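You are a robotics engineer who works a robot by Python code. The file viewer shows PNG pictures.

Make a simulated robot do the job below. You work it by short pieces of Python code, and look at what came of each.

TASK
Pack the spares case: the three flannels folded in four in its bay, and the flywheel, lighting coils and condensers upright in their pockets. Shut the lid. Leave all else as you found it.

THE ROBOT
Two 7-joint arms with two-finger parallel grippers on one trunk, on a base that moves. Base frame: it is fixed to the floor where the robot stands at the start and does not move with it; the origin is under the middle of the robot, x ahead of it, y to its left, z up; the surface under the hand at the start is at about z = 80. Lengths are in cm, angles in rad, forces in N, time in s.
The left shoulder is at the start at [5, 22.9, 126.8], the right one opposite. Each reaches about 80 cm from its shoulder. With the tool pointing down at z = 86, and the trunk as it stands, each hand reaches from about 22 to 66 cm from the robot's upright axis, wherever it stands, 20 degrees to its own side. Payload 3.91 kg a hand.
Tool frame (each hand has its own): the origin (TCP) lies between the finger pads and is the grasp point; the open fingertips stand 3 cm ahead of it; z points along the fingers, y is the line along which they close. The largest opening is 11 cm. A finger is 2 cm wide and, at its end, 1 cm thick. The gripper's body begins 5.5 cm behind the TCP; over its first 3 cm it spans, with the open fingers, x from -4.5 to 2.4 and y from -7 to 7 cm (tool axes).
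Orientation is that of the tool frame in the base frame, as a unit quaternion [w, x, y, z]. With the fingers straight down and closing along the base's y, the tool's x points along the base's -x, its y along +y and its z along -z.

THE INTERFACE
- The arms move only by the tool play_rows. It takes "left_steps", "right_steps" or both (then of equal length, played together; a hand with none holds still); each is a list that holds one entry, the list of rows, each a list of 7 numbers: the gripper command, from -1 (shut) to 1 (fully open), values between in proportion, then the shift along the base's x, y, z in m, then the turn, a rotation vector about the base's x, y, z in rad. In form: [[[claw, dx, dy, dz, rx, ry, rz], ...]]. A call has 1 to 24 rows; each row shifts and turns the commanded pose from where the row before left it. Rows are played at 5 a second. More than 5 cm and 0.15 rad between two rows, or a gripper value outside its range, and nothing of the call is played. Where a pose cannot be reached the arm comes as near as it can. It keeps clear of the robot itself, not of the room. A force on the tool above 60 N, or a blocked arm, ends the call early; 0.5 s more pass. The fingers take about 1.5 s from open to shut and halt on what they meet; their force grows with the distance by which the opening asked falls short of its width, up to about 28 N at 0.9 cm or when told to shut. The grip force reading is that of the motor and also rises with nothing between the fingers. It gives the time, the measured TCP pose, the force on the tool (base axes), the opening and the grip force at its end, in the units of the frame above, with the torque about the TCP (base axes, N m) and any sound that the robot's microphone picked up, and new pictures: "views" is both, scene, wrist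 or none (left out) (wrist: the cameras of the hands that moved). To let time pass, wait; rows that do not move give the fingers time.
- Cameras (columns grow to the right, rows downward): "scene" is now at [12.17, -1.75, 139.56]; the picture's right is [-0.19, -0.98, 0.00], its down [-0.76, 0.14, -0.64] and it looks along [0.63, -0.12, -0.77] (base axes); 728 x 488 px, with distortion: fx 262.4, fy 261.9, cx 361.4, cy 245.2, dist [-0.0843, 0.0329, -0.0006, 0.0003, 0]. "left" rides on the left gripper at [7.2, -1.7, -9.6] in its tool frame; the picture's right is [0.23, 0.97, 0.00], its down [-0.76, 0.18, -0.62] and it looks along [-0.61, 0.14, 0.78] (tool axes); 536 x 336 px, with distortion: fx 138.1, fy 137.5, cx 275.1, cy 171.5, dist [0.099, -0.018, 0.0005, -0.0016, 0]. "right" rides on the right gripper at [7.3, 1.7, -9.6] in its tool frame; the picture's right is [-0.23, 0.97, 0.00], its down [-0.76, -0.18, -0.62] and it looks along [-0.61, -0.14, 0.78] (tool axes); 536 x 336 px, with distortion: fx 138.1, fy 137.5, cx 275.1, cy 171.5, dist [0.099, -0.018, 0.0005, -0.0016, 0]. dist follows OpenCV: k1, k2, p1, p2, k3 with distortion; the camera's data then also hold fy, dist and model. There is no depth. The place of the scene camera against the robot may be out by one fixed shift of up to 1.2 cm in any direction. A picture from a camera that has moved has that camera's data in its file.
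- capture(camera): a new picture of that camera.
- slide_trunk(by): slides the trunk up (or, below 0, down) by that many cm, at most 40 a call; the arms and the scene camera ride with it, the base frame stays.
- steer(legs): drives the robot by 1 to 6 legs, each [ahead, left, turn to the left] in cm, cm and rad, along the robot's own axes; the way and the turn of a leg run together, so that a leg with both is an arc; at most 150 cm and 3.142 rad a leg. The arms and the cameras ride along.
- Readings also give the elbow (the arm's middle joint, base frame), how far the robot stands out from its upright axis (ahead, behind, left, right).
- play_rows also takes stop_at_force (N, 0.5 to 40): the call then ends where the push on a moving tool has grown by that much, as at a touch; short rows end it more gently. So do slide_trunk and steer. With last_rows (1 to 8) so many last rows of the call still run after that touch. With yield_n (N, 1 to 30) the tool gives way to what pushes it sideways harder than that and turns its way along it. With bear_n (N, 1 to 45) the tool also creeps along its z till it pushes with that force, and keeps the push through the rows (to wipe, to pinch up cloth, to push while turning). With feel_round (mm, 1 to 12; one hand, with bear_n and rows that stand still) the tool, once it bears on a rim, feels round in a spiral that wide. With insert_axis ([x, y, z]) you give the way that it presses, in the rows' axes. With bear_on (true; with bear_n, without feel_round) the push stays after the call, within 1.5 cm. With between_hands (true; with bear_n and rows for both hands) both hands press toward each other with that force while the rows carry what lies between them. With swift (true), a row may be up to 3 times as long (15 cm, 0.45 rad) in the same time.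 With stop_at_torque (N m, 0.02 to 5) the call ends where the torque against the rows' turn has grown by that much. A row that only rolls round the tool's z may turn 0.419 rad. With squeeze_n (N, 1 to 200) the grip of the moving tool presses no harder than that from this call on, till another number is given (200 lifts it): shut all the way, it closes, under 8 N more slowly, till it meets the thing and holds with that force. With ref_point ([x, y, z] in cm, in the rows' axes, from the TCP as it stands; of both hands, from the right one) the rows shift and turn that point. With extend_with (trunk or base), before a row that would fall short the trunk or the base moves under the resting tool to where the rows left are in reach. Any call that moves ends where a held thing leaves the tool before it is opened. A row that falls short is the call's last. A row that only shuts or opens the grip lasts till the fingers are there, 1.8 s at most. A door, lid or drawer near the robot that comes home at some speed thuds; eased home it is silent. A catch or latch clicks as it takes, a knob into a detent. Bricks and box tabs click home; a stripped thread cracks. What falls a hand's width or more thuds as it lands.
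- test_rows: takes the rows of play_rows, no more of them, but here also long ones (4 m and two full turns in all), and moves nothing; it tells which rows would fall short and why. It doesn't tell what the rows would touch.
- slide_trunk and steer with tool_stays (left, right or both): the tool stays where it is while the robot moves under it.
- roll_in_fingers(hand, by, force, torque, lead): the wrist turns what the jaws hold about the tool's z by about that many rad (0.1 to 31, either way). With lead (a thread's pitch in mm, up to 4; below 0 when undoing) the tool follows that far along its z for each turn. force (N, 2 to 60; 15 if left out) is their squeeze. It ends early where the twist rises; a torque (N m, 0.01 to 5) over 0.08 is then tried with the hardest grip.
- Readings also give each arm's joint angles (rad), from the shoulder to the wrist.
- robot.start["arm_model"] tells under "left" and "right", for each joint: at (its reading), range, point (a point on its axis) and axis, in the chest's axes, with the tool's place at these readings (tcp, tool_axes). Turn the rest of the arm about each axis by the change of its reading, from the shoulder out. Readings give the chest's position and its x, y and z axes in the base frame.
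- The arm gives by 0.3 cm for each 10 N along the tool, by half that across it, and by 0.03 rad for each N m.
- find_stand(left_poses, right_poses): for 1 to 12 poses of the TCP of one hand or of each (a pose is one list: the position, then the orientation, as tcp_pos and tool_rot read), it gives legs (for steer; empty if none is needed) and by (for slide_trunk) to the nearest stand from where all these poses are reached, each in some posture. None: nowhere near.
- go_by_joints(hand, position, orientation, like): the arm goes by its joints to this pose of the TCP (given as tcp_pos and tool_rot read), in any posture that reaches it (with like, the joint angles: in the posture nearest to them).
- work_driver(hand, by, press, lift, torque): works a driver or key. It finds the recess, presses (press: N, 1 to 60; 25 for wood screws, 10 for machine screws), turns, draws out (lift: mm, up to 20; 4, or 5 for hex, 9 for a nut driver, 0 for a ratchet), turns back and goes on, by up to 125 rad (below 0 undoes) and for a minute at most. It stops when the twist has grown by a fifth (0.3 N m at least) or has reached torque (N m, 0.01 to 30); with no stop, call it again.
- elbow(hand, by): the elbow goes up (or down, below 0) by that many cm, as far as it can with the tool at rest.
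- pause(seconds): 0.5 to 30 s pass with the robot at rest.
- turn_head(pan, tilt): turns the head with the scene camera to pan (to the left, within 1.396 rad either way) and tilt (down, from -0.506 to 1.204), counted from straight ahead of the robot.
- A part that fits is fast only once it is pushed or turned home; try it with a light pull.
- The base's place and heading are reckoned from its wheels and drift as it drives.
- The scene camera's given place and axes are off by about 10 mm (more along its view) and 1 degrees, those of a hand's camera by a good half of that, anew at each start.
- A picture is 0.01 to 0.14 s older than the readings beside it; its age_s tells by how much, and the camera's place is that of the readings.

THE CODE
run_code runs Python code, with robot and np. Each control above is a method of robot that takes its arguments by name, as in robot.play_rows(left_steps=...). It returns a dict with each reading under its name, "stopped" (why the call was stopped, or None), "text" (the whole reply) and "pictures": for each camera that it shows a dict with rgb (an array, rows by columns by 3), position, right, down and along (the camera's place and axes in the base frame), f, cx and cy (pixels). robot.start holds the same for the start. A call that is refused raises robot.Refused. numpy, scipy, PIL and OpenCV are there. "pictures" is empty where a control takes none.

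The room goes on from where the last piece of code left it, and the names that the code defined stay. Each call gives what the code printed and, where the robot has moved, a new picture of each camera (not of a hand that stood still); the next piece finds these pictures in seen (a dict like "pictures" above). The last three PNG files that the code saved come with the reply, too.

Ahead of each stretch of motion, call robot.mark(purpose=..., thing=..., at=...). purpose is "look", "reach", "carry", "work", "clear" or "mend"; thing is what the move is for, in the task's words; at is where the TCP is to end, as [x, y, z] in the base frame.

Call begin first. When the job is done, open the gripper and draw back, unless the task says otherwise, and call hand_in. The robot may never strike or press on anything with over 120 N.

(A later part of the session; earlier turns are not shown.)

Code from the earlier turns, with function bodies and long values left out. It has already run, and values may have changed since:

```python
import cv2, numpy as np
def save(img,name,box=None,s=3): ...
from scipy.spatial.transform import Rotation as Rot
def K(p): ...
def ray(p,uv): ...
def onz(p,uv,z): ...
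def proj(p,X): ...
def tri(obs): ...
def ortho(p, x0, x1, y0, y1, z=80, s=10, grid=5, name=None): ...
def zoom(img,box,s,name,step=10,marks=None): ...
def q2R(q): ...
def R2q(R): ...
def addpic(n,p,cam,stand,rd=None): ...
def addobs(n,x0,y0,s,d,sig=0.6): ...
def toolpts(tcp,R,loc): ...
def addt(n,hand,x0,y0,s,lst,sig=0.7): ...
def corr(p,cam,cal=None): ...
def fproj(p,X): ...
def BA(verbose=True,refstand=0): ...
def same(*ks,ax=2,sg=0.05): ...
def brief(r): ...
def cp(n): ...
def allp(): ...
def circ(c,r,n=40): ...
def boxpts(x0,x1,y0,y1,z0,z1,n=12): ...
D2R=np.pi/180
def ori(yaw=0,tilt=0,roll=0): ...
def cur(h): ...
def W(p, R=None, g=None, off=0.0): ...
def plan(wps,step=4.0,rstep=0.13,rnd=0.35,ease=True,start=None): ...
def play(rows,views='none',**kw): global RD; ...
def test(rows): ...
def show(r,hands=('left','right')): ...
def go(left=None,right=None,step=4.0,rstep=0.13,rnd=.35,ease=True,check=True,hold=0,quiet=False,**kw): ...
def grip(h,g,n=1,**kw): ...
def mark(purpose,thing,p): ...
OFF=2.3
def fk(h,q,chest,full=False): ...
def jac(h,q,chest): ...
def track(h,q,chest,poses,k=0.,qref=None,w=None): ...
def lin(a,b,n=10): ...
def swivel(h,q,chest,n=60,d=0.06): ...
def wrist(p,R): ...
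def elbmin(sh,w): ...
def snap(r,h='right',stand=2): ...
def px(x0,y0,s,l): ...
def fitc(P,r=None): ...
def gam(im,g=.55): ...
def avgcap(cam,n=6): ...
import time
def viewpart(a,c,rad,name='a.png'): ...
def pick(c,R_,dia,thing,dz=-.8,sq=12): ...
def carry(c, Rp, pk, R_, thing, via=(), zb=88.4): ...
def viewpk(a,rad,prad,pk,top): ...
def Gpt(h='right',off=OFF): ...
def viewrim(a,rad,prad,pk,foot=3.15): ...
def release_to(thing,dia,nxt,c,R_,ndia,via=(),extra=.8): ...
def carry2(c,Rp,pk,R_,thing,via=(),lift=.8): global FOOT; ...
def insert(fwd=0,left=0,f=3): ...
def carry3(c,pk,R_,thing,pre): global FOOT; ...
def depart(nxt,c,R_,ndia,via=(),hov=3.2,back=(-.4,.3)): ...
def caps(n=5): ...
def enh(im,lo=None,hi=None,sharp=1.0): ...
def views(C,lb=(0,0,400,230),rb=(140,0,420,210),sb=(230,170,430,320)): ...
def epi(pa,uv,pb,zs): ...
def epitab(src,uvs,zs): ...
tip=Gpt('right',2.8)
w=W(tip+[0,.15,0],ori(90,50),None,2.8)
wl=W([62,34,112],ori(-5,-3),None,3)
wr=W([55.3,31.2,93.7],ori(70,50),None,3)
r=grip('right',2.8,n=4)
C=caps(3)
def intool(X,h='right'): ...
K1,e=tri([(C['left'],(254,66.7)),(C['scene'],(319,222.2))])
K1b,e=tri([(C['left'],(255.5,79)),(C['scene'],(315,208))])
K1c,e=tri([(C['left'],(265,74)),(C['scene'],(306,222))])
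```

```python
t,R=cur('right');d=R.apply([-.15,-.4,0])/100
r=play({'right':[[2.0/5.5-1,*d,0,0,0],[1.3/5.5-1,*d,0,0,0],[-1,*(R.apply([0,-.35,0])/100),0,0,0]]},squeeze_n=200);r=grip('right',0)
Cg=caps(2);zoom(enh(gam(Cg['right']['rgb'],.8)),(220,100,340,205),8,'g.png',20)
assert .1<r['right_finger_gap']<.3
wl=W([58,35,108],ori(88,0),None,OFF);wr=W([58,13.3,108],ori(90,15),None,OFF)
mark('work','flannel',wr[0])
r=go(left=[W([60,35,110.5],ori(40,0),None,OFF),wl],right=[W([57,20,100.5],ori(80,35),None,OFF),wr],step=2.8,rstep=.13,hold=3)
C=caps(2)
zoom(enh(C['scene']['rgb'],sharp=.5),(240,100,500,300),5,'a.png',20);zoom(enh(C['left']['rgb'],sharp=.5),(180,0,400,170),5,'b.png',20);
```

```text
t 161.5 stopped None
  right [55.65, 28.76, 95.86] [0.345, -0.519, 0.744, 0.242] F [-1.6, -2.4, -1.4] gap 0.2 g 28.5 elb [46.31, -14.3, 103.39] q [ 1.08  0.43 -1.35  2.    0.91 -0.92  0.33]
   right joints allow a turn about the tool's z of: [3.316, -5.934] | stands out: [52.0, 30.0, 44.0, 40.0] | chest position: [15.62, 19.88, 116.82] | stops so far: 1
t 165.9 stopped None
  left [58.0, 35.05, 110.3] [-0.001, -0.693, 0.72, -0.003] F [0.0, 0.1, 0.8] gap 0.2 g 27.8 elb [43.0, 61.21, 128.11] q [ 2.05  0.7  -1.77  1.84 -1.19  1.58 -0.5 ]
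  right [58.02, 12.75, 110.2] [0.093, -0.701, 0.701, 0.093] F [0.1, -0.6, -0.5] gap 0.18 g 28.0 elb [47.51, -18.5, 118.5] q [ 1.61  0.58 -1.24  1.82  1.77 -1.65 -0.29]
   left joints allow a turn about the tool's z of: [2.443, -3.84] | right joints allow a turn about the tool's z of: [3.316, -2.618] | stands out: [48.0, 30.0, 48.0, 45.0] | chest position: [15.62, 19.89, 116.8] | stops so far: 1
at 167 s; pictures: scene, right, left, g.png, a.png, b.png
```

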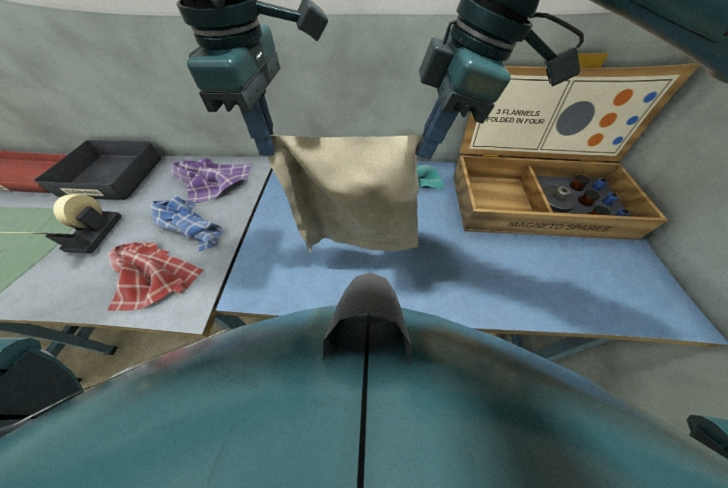

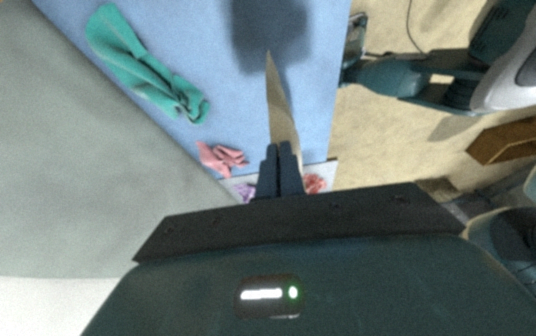

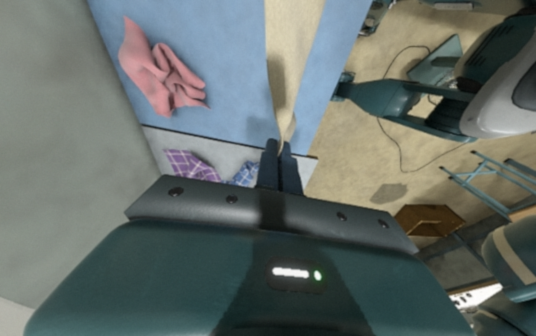

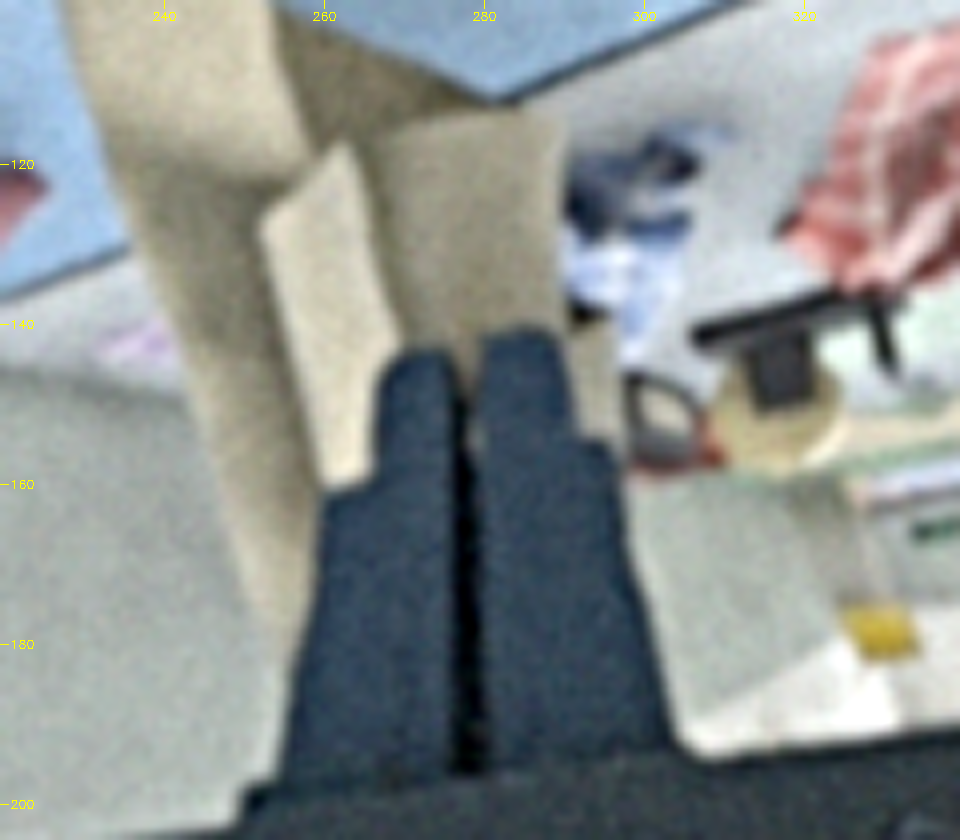

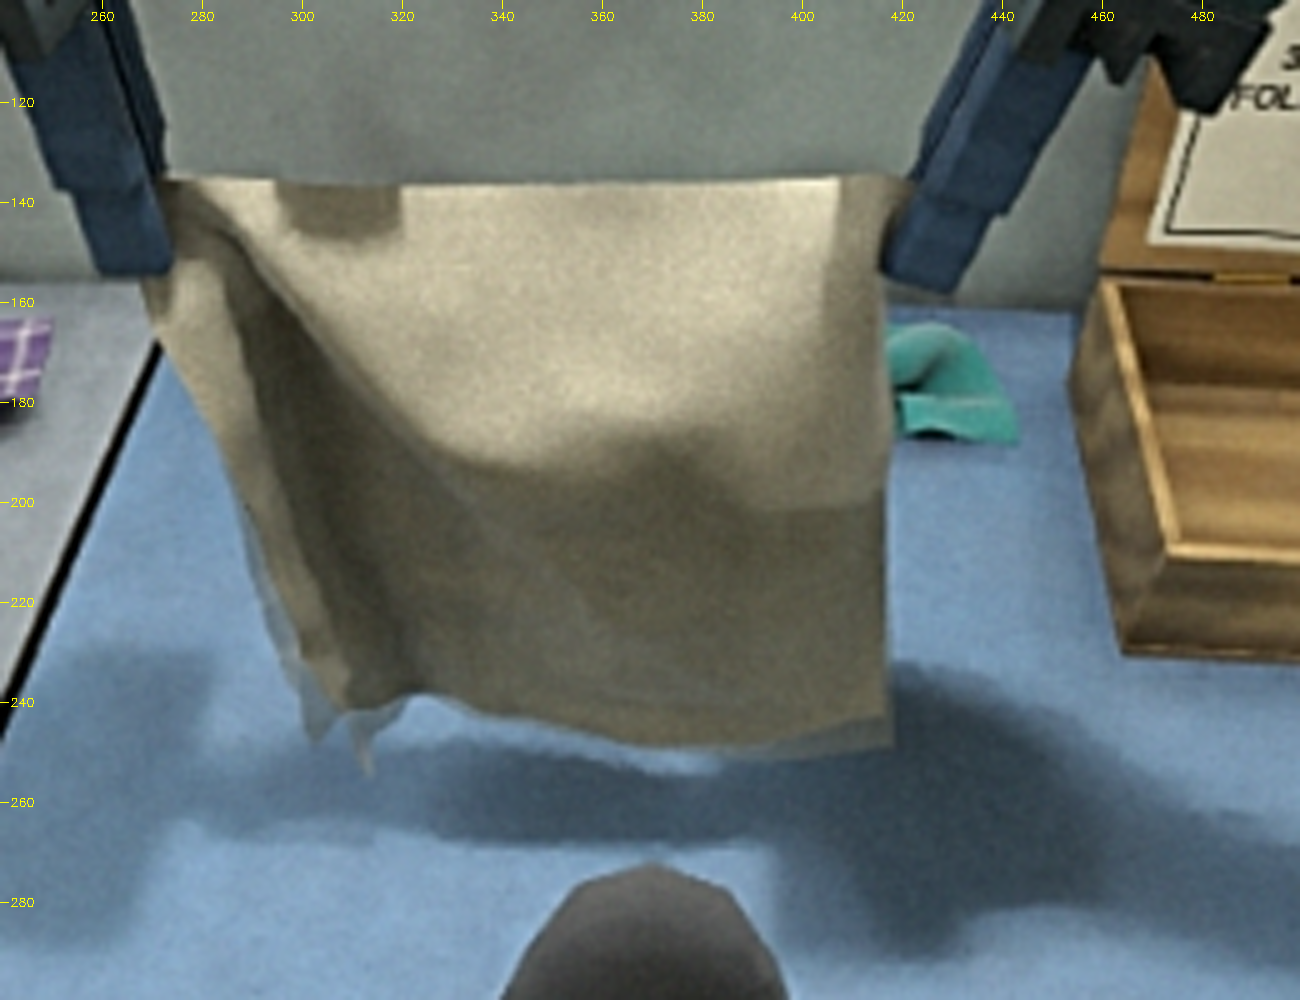

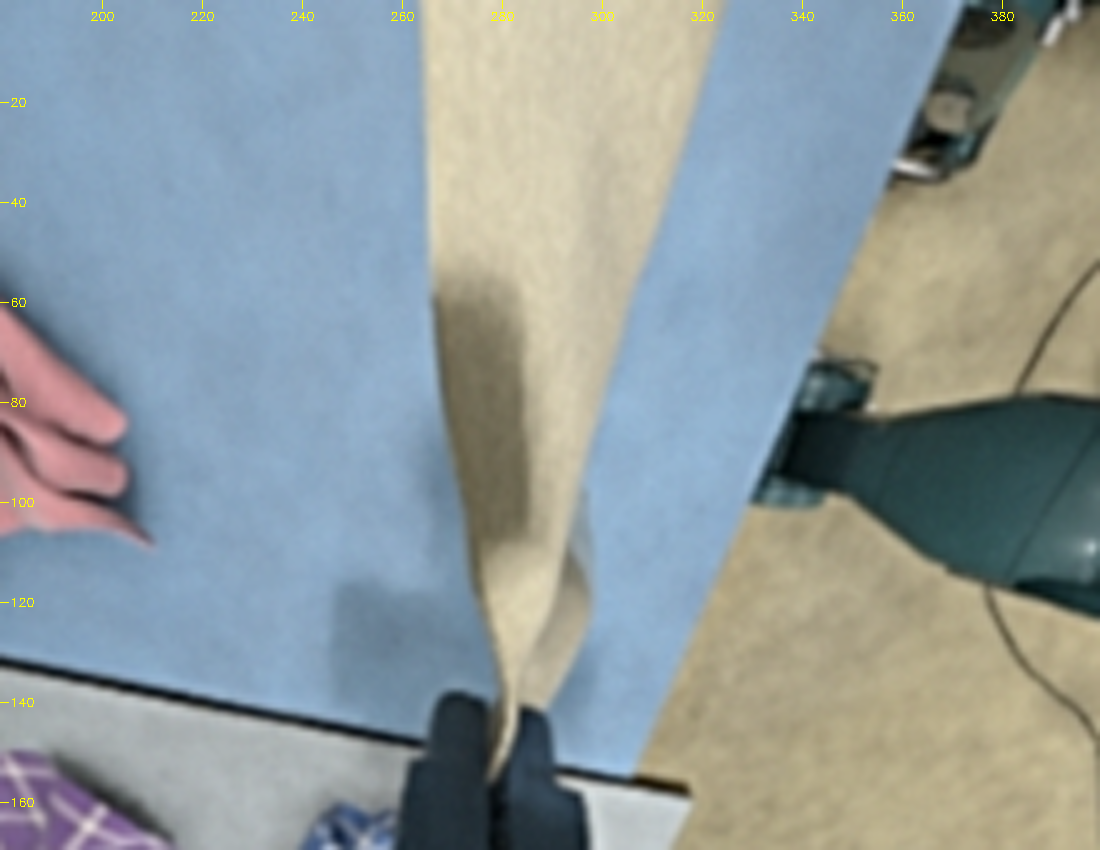

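```python
C=caps(2)
ps=robot.capture(camera='scene')['pictures']['scene']
print(tri([(C['scene'],(418,246)),(C['right'],(268,51))]))
wl=W([71,35.5,106],ori(90,18),None,OFF);wr=W([71,12.8,106],ori(90,15),None,OFF)
mark('work','flannel',wr[0])
r=go(left=[wl],right=[wr],step=2.0,hold=5)
time.sleep(2)
C=caps(2)
zoom(enh(C['scene']['rgb'],sharp=.5),(260,80,460,260),7,'a.png',20);zoom(enh(C['left']['rgb'],sharp=.5),(200,0,400,170),5,'b.png',20);zoom(enh(C['right']['rgb'],sharp=.5),(200,20,360,200),5,'c.png',20);
```

```text
(array([58.029, 11.012, 85.301]), [0.2285215233219022, 0.22852152332190398])
t 171.4 stopped None
  left [71.01, 34.8, 108.17] [-0.113, 0.699, -0.697, -0.109] F [0.2, 0.3, 0.7] gap 0.2 g 28.4 elb [49.1, 49.49, 127.41] q [ 1.95  0.28 -1.92  1.18 -1.36  1.73 -0.76]
  right [70.99, 12.08, 108.2] [0.095, -0.701, 0.701, 0.093] F [-0.2, -0.3, -0.5] gap 0.18 g 28.0 elb [49.99, -12.88, 118.41] q [ 1.61  0.39 -1.3   1.22  1.68 -1.65 -0.71]
   left joints allow a turn about the tool's z of: [2.094, -3.84] | right joints allow a turn about the tool's z of: [3.665, -2.269] | stands out: [61.0, 30.0, 37.0, 40.0] | chest position: [15.62, 19.89, 116.85] | stops so far: 1
at 174 s; pictures: scene, right, left, a.png, b.png, c.png
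```

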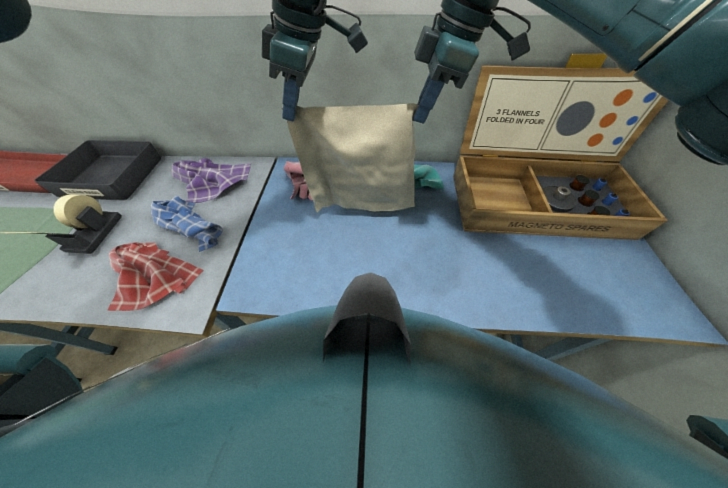

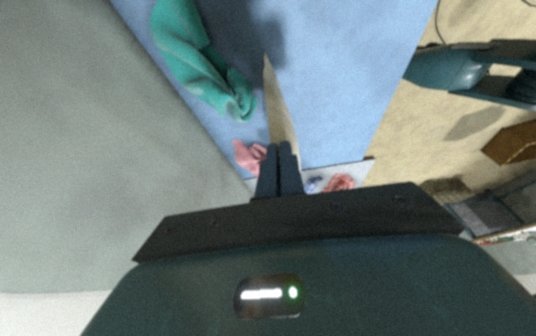

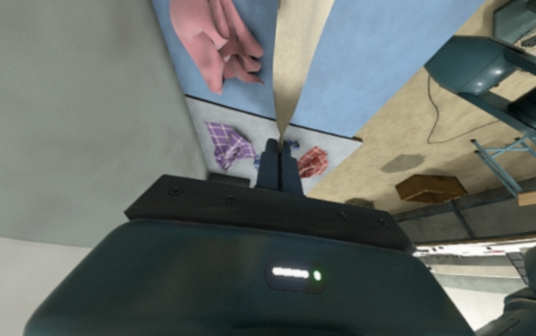

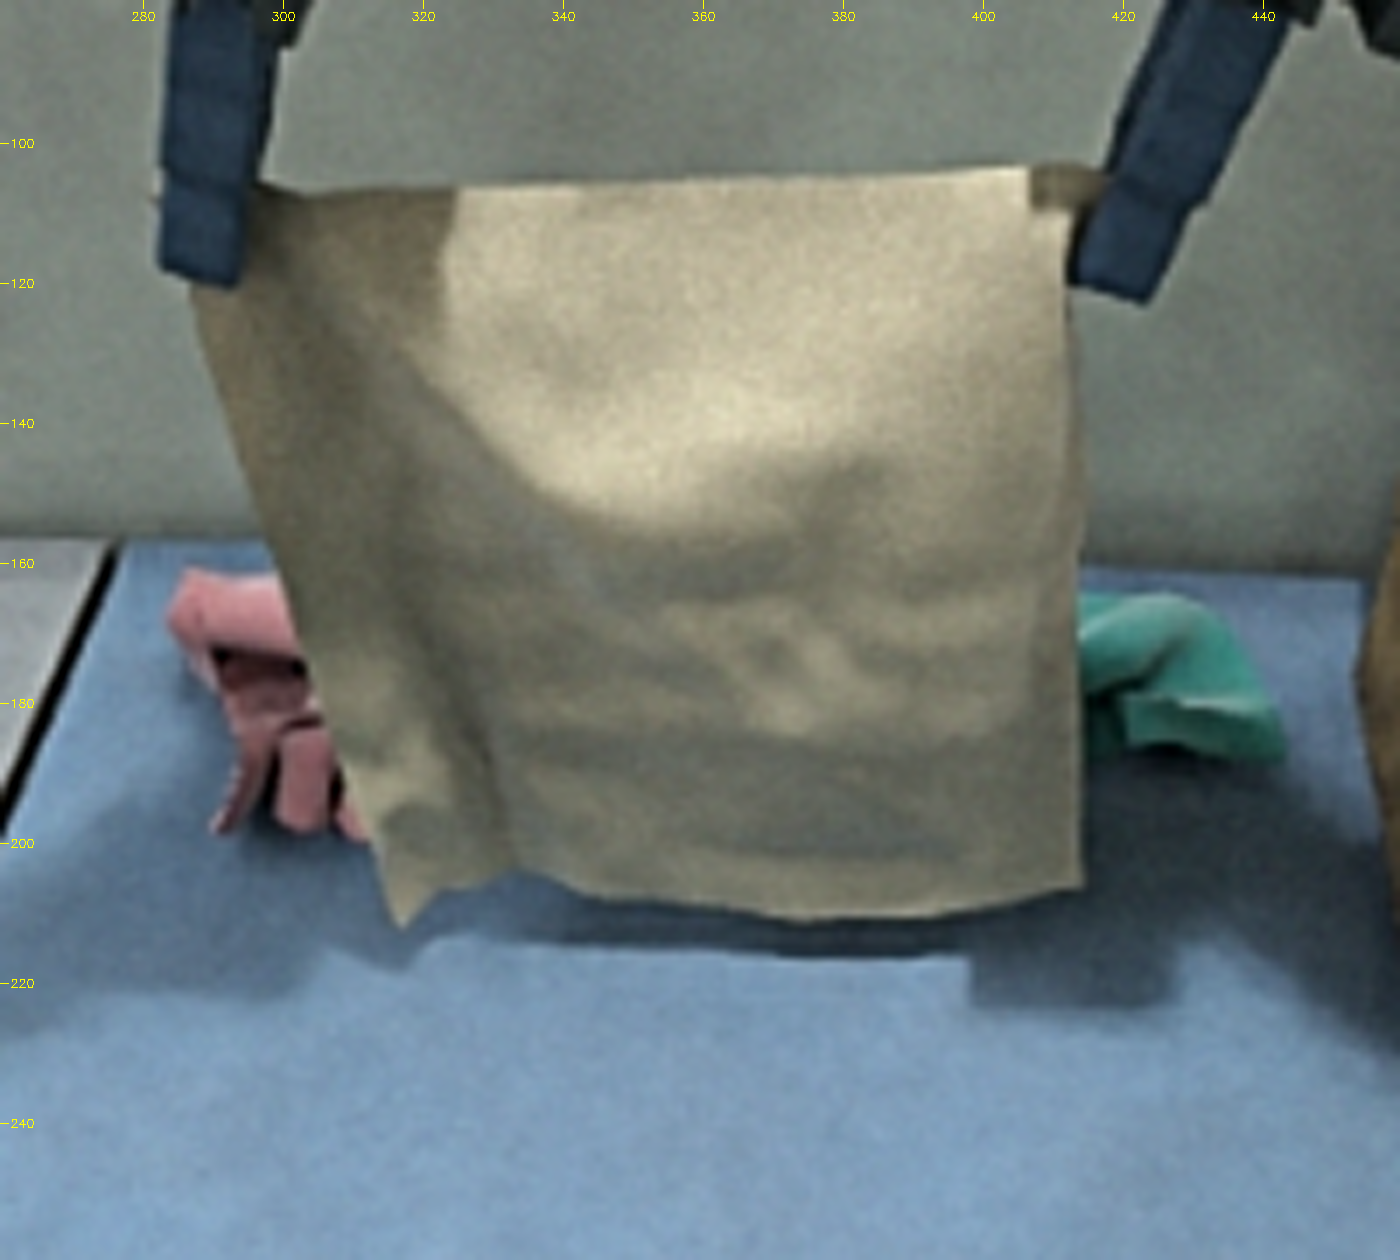

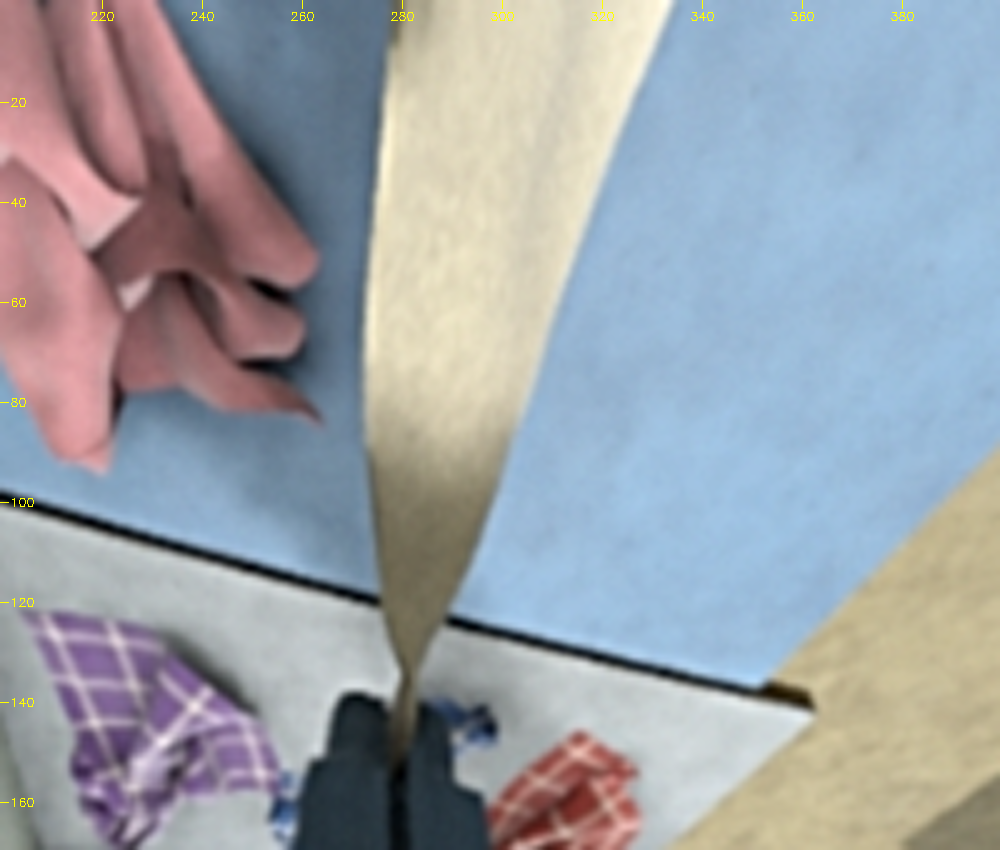

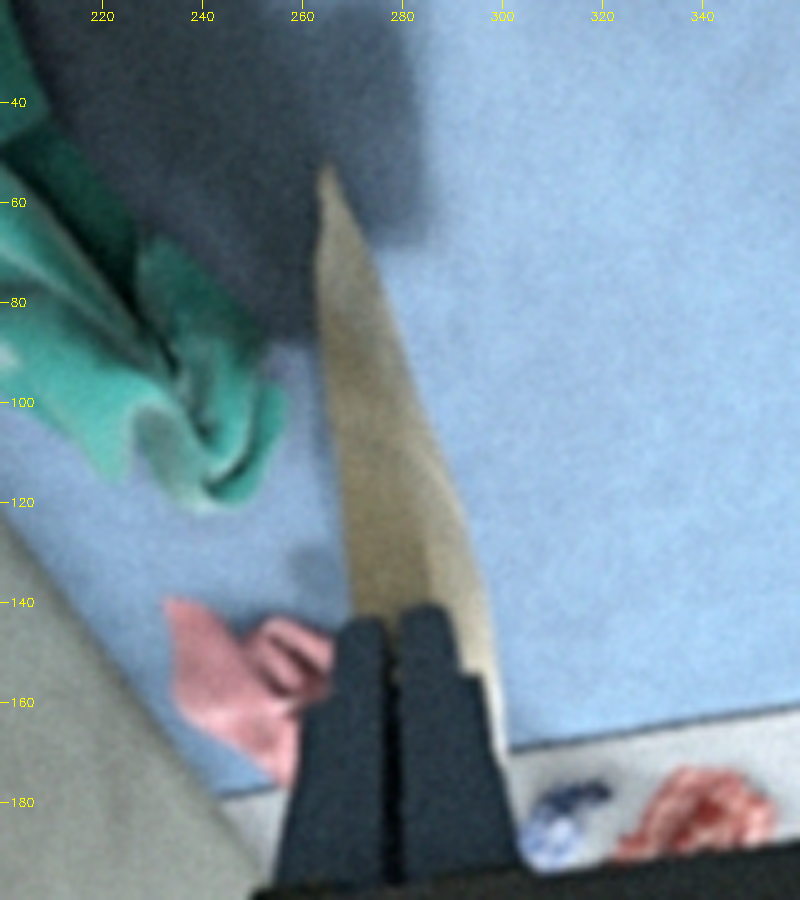

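```python
C=caps(3)
print(cur('left'),cur('right'))
from PIL import Image
Image.fromarray(np.asarray(C['scene']['rgb']).astype(np.uint8)).resize((1456,976),Image.LANCZOS).save('a.png')
Image.fromarray(np.asarray(C['left']['rgb']).astype(np.uint8)).resize((1072,672),Image.LANCZOS).save('b.png')
Image.fromarray(np.asarray(C['right']['rgb']).astype(np.uint8)).resize((1072,672),Image.LANCZOS).save('c.png')
```

```text
(array([ 71.01,  34.8 , 108.17]), Rotation.from_matrix(array([[ 0.004, -1.   ,  0.005],
                            [-0.951, -0.002,  0.31 ],
                            [-0.31 , -0.006, -0.951]]))) (array([ 70.99,  12.08, 108.2 ]), Rotation.from_matrix(array([[ 0.   , -1.   ,  0.003],
                            [-0.965,  0.   ,  0.263],
                            [-0.263, -0.003, -0.965]])))
at 174 s; pictures: a.png, b.png, c.png
```

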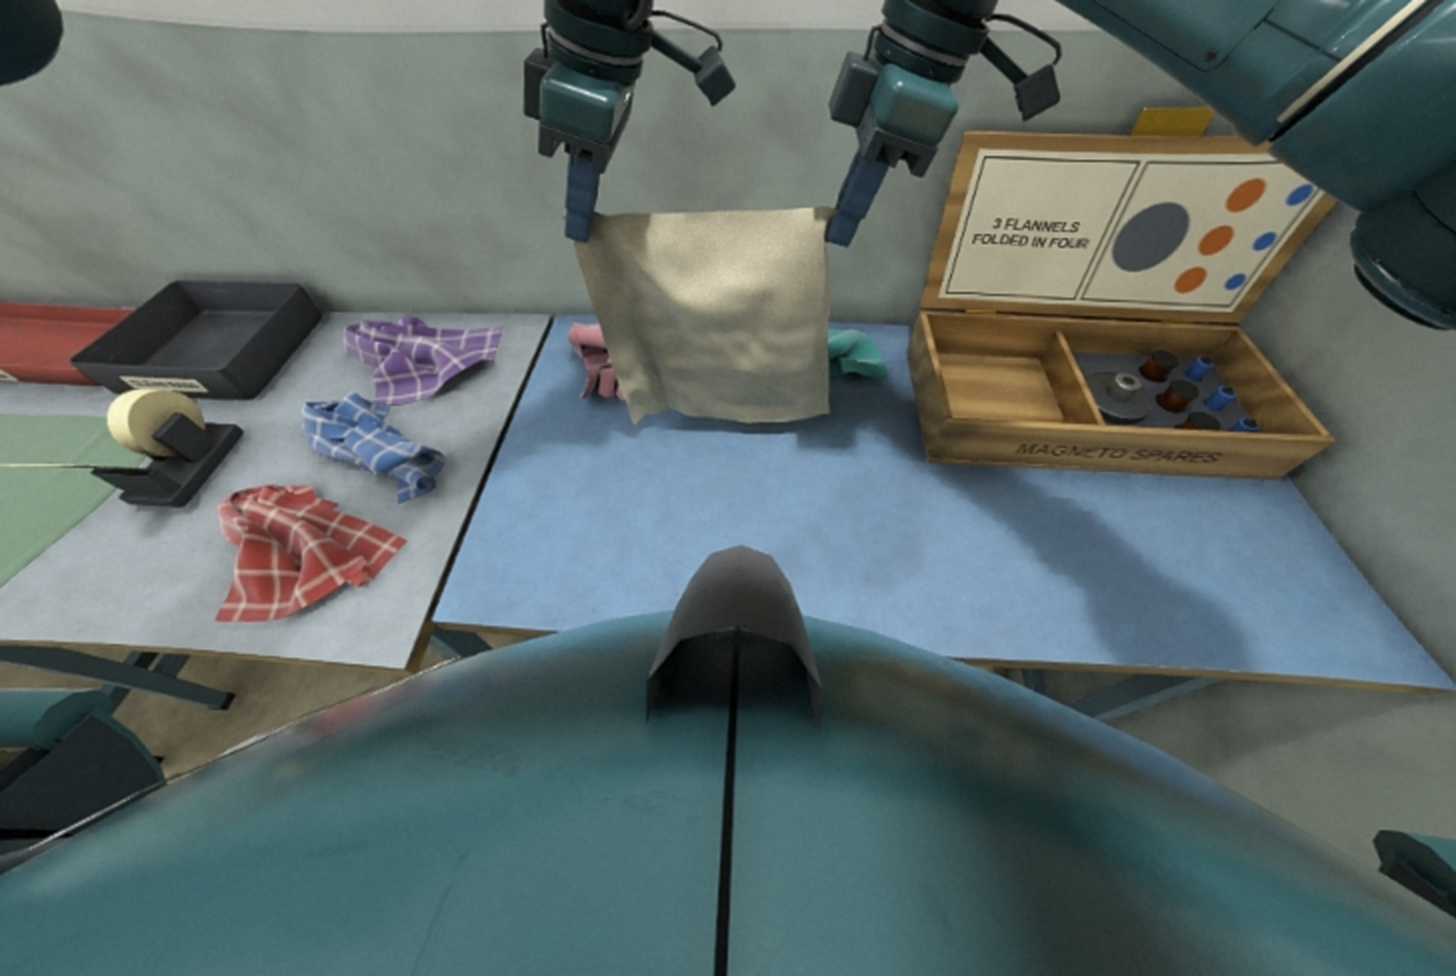

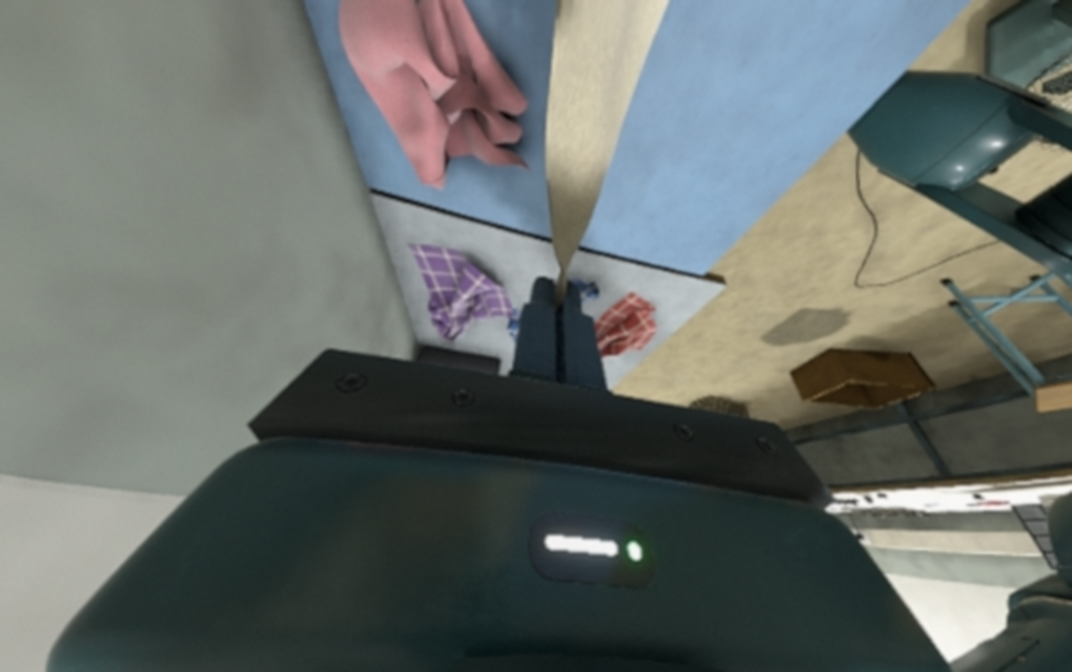

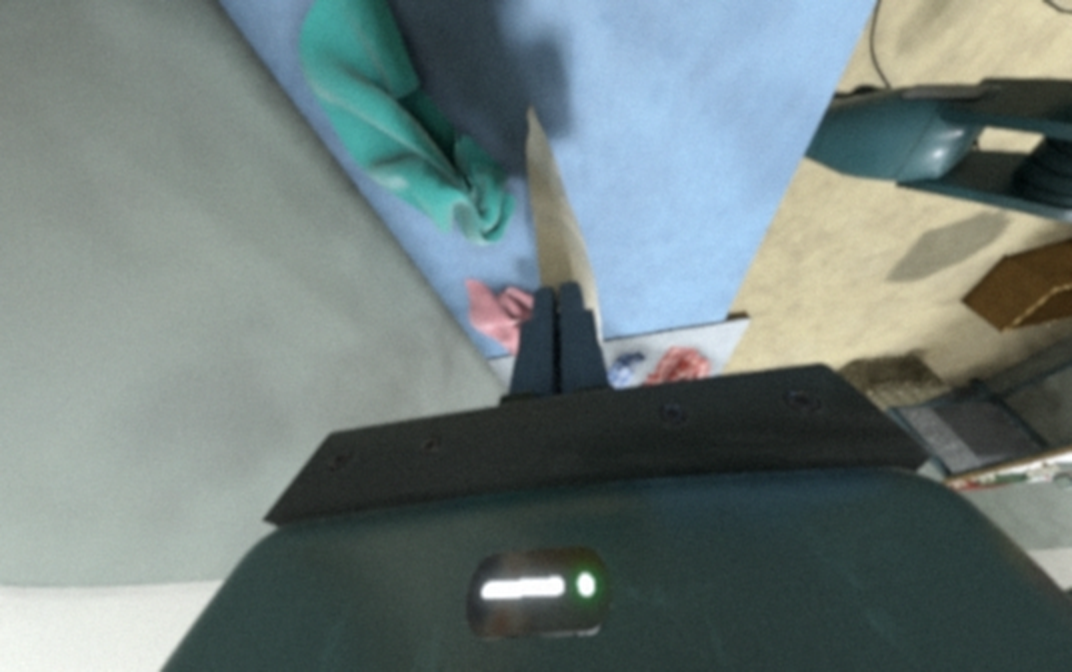

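```python
def Ry(a): return Rot.from_euler('y',-a*D2R)
RL0=ori(90,18);RR0=ori(90,15)
yl,yr=35.6,12.7
def both(pts,yl,yr,RL=RL0,RR=RR0,g=None):
    return dict(left=[W((x,yl,z),Ry(a)*RL,g,OFF) for x,z,a in pts],right=[W((x,yr,z),Ry(a)*RR,g,OFF) for x,z,a in pts])
for pts in ([(53.5,104.3,0),(69.2,90.3,0),(56,81.6,35)],):
    rows,_=plan(both(pts,yl,yr),8,.3);print(test(rows))
mark('work','cream flannel',(69.2,yr,92.6))
r=go(**both([(53.5,104.3,0)],yl,yr),step=2.0,hold=3,quiet=True)
r=go(**both([(57,102.1,0),(69.2,90.3,0)],yl,yr),step=1.6,hold=1)
C=caps(3)
views(C,(100,0,500,230),(100,0,500,230),(250,60,480,320))
```

```text
every row is in reach
t 179.8 stopped None
  left [69.24, 34.91, 92.53] [0.11, -0.697, 0.7, 0.107] F [0.5, 0.0, 0.6] gap 0.2 g 27.7 elb [50.5, 50.7, 120.3] q [ 1.72  0.32 -2.01  1.31 -1.51  1.48 -0.61]
  right [69.25, 12.17, 92.58] [-0.091, 0.703, -0.699, -0.091] F [0.2, -0.7, -0.2] gap 0.18 g 27.3 elb [48.7, -14.71, 110.7] q [ 1.34  0.45 -1.4   1.35  1.52 -1.4  -0.7 ]
   left joints allow a turn about the tool's z of: [2.269, -3.665] | right joints allow a turn about the tool's z of: [3.665, -2.269] | stands out: [59.0, 30.0, 38.0, 41.0] | chest position: [15.64, 19.9, 116.83] | stops so far: 1
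at 180 s; pictures: scene, right, left, a.png, b.png, c.png
```

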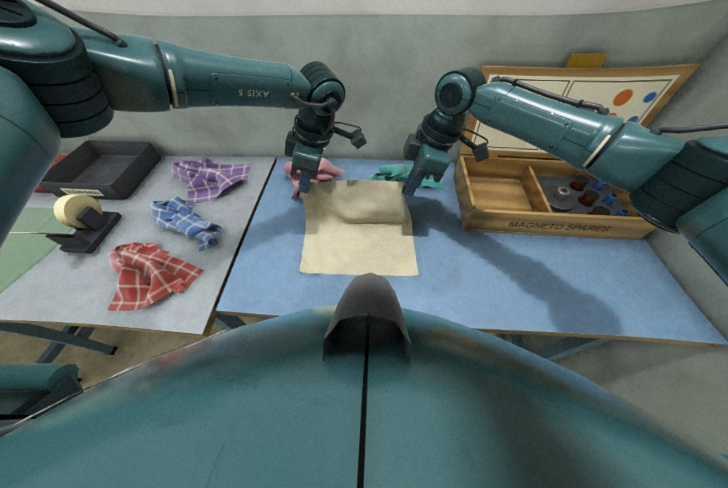

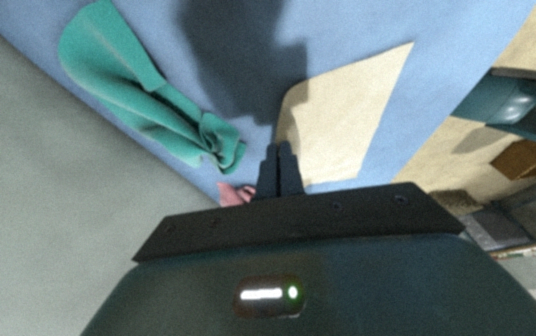

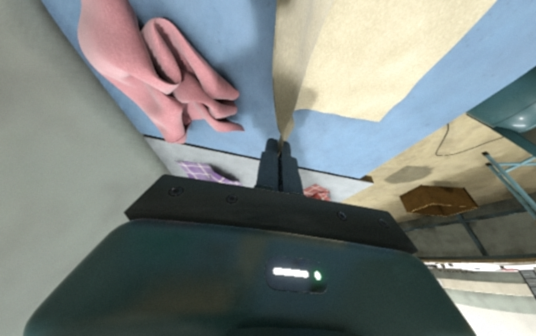

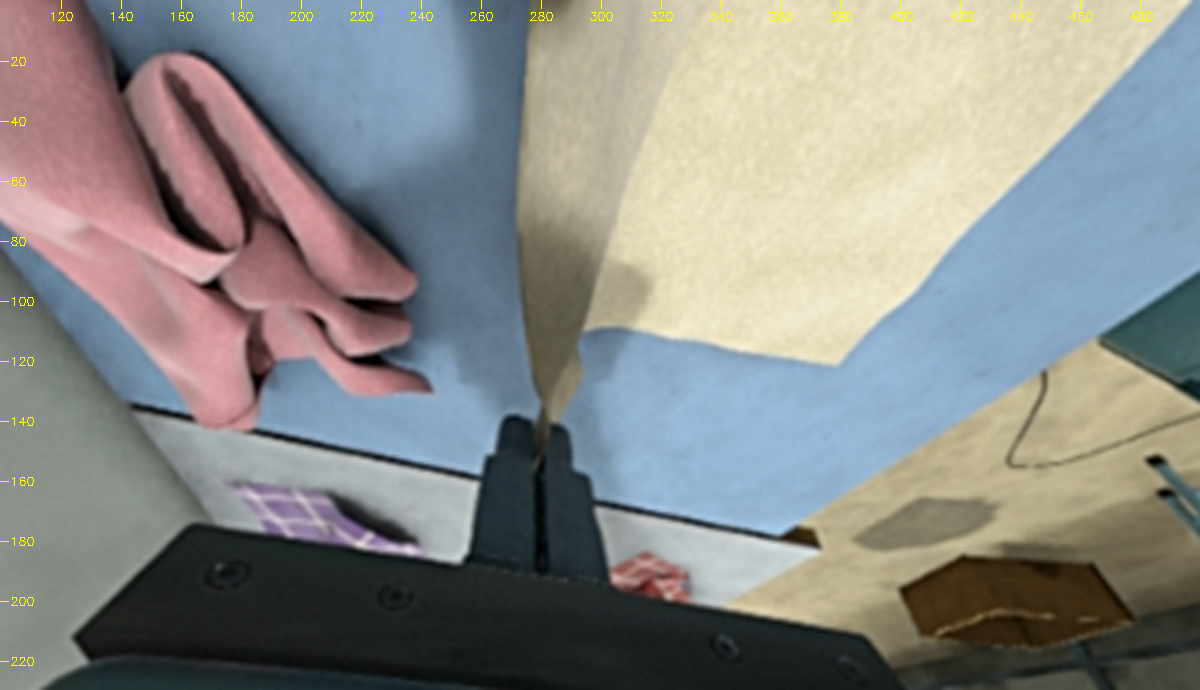

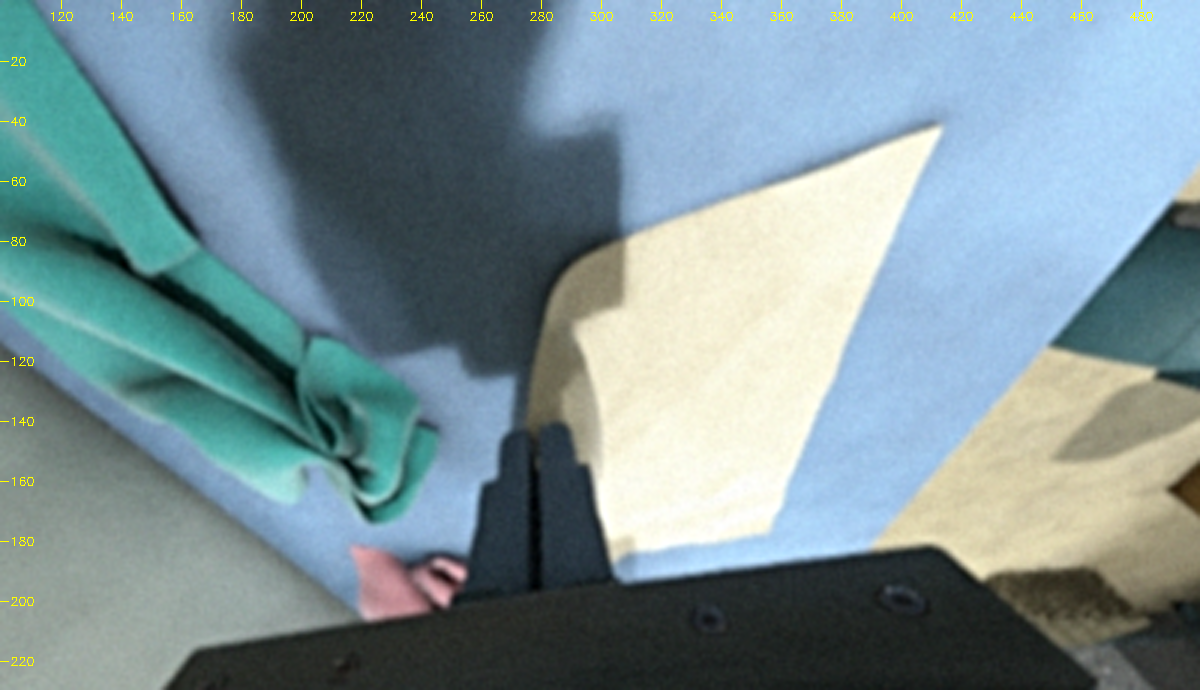

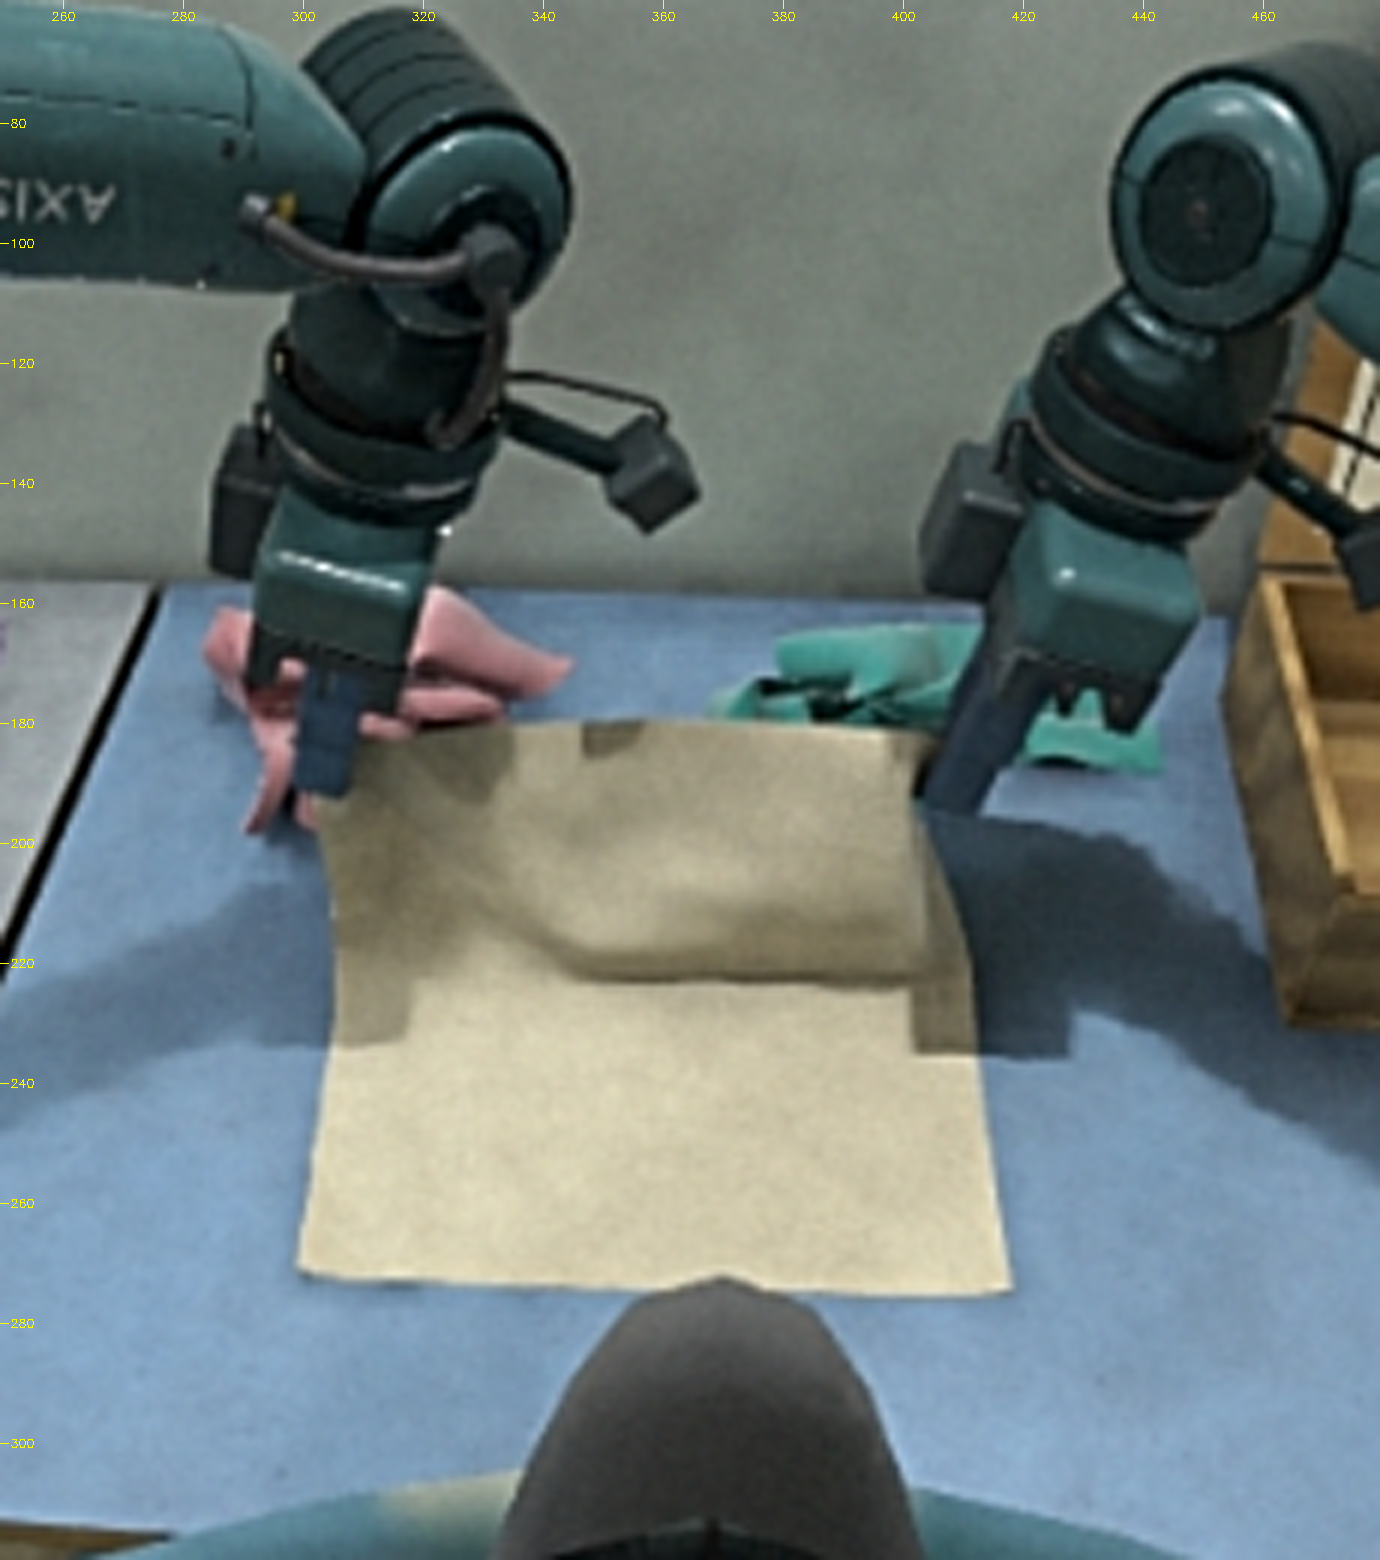

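```python
print(onz(C['scene'],(299,271),80),onz(C['scene'],(418,274.3),80))
print(onz(C['left'],(379,121),80),onz(C['right'],(413.5,40.5),80),onz(C['right'],(356.5,177),80))
print(Gpt('left'),Gpt('right'))
```

```text
[54.    35.725 80.   ] [54.3   10.239 80.   ]
[53.975 35.821 80.   ] [53.88  10.755 80.   ] [53.177 36.985 80.   ]
[69.251 35.608 90.338] [69.248 12.757 90.356]
at 180 s; pictures: none, as the robot has not moved
```

```python
mark('work','cream flannel',(54.7,11.4,84))
pts=[(65,90.3,10),(58.5,85.5,30),(56.0,82.3,35)]
ys=[(35.4,12.5),(35.0,12.1),(34.9,12.0)]
r=go(left=[W((x,y[0],z),Ry(a)*RL0,None,OFF) for (x,z,a),y in zip(pts,ys)],right=[W((x,y[1],z),Ry(a)*RR0,None,OFF) for (x,z,a),y in zip(pts,ys)],step=[1.8,1.8,1.2],hold=1)
C=caps(3)
views(C,(100,0,500,230),(100,0,500,230),(250,130,480,320))
```

```text
t 183.4 stopped None
  left [54.69, 34.14, 84.1] [-0.314, 0.701, -0.632, 0.101] F [0.1, 0.1, 0.9] gap 0.2 g 28.3 elb [50.51, 51.29, 117.2] q [ 1.63  0.33 -2.31  2.13 -2.37  1.49  0.59]
  right [54.65, 11.39, 84.15] [-0.299, 0.695, -0.643, 0.121] F [-1.8, -1.8, -1.1] gap 0.18 g 27.4 elb [40.49, -22.99, 103.79] q [ 1.    0.76 -1.65  2.22  0.33 -1.18  0.02]
   left joints allow a turn about the tool's z of: [3.84, -2.967] | right joints allow a turn about the tool's z of: [4.189, -3.84] | stands out: [42.0, 30.0, 38.0, 49.0] | chest position: [15.64, 19.89, 116.78] | stops so far: 1
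at 183 s; pictures: scene, right, left, a.png, b.png, c.png
```

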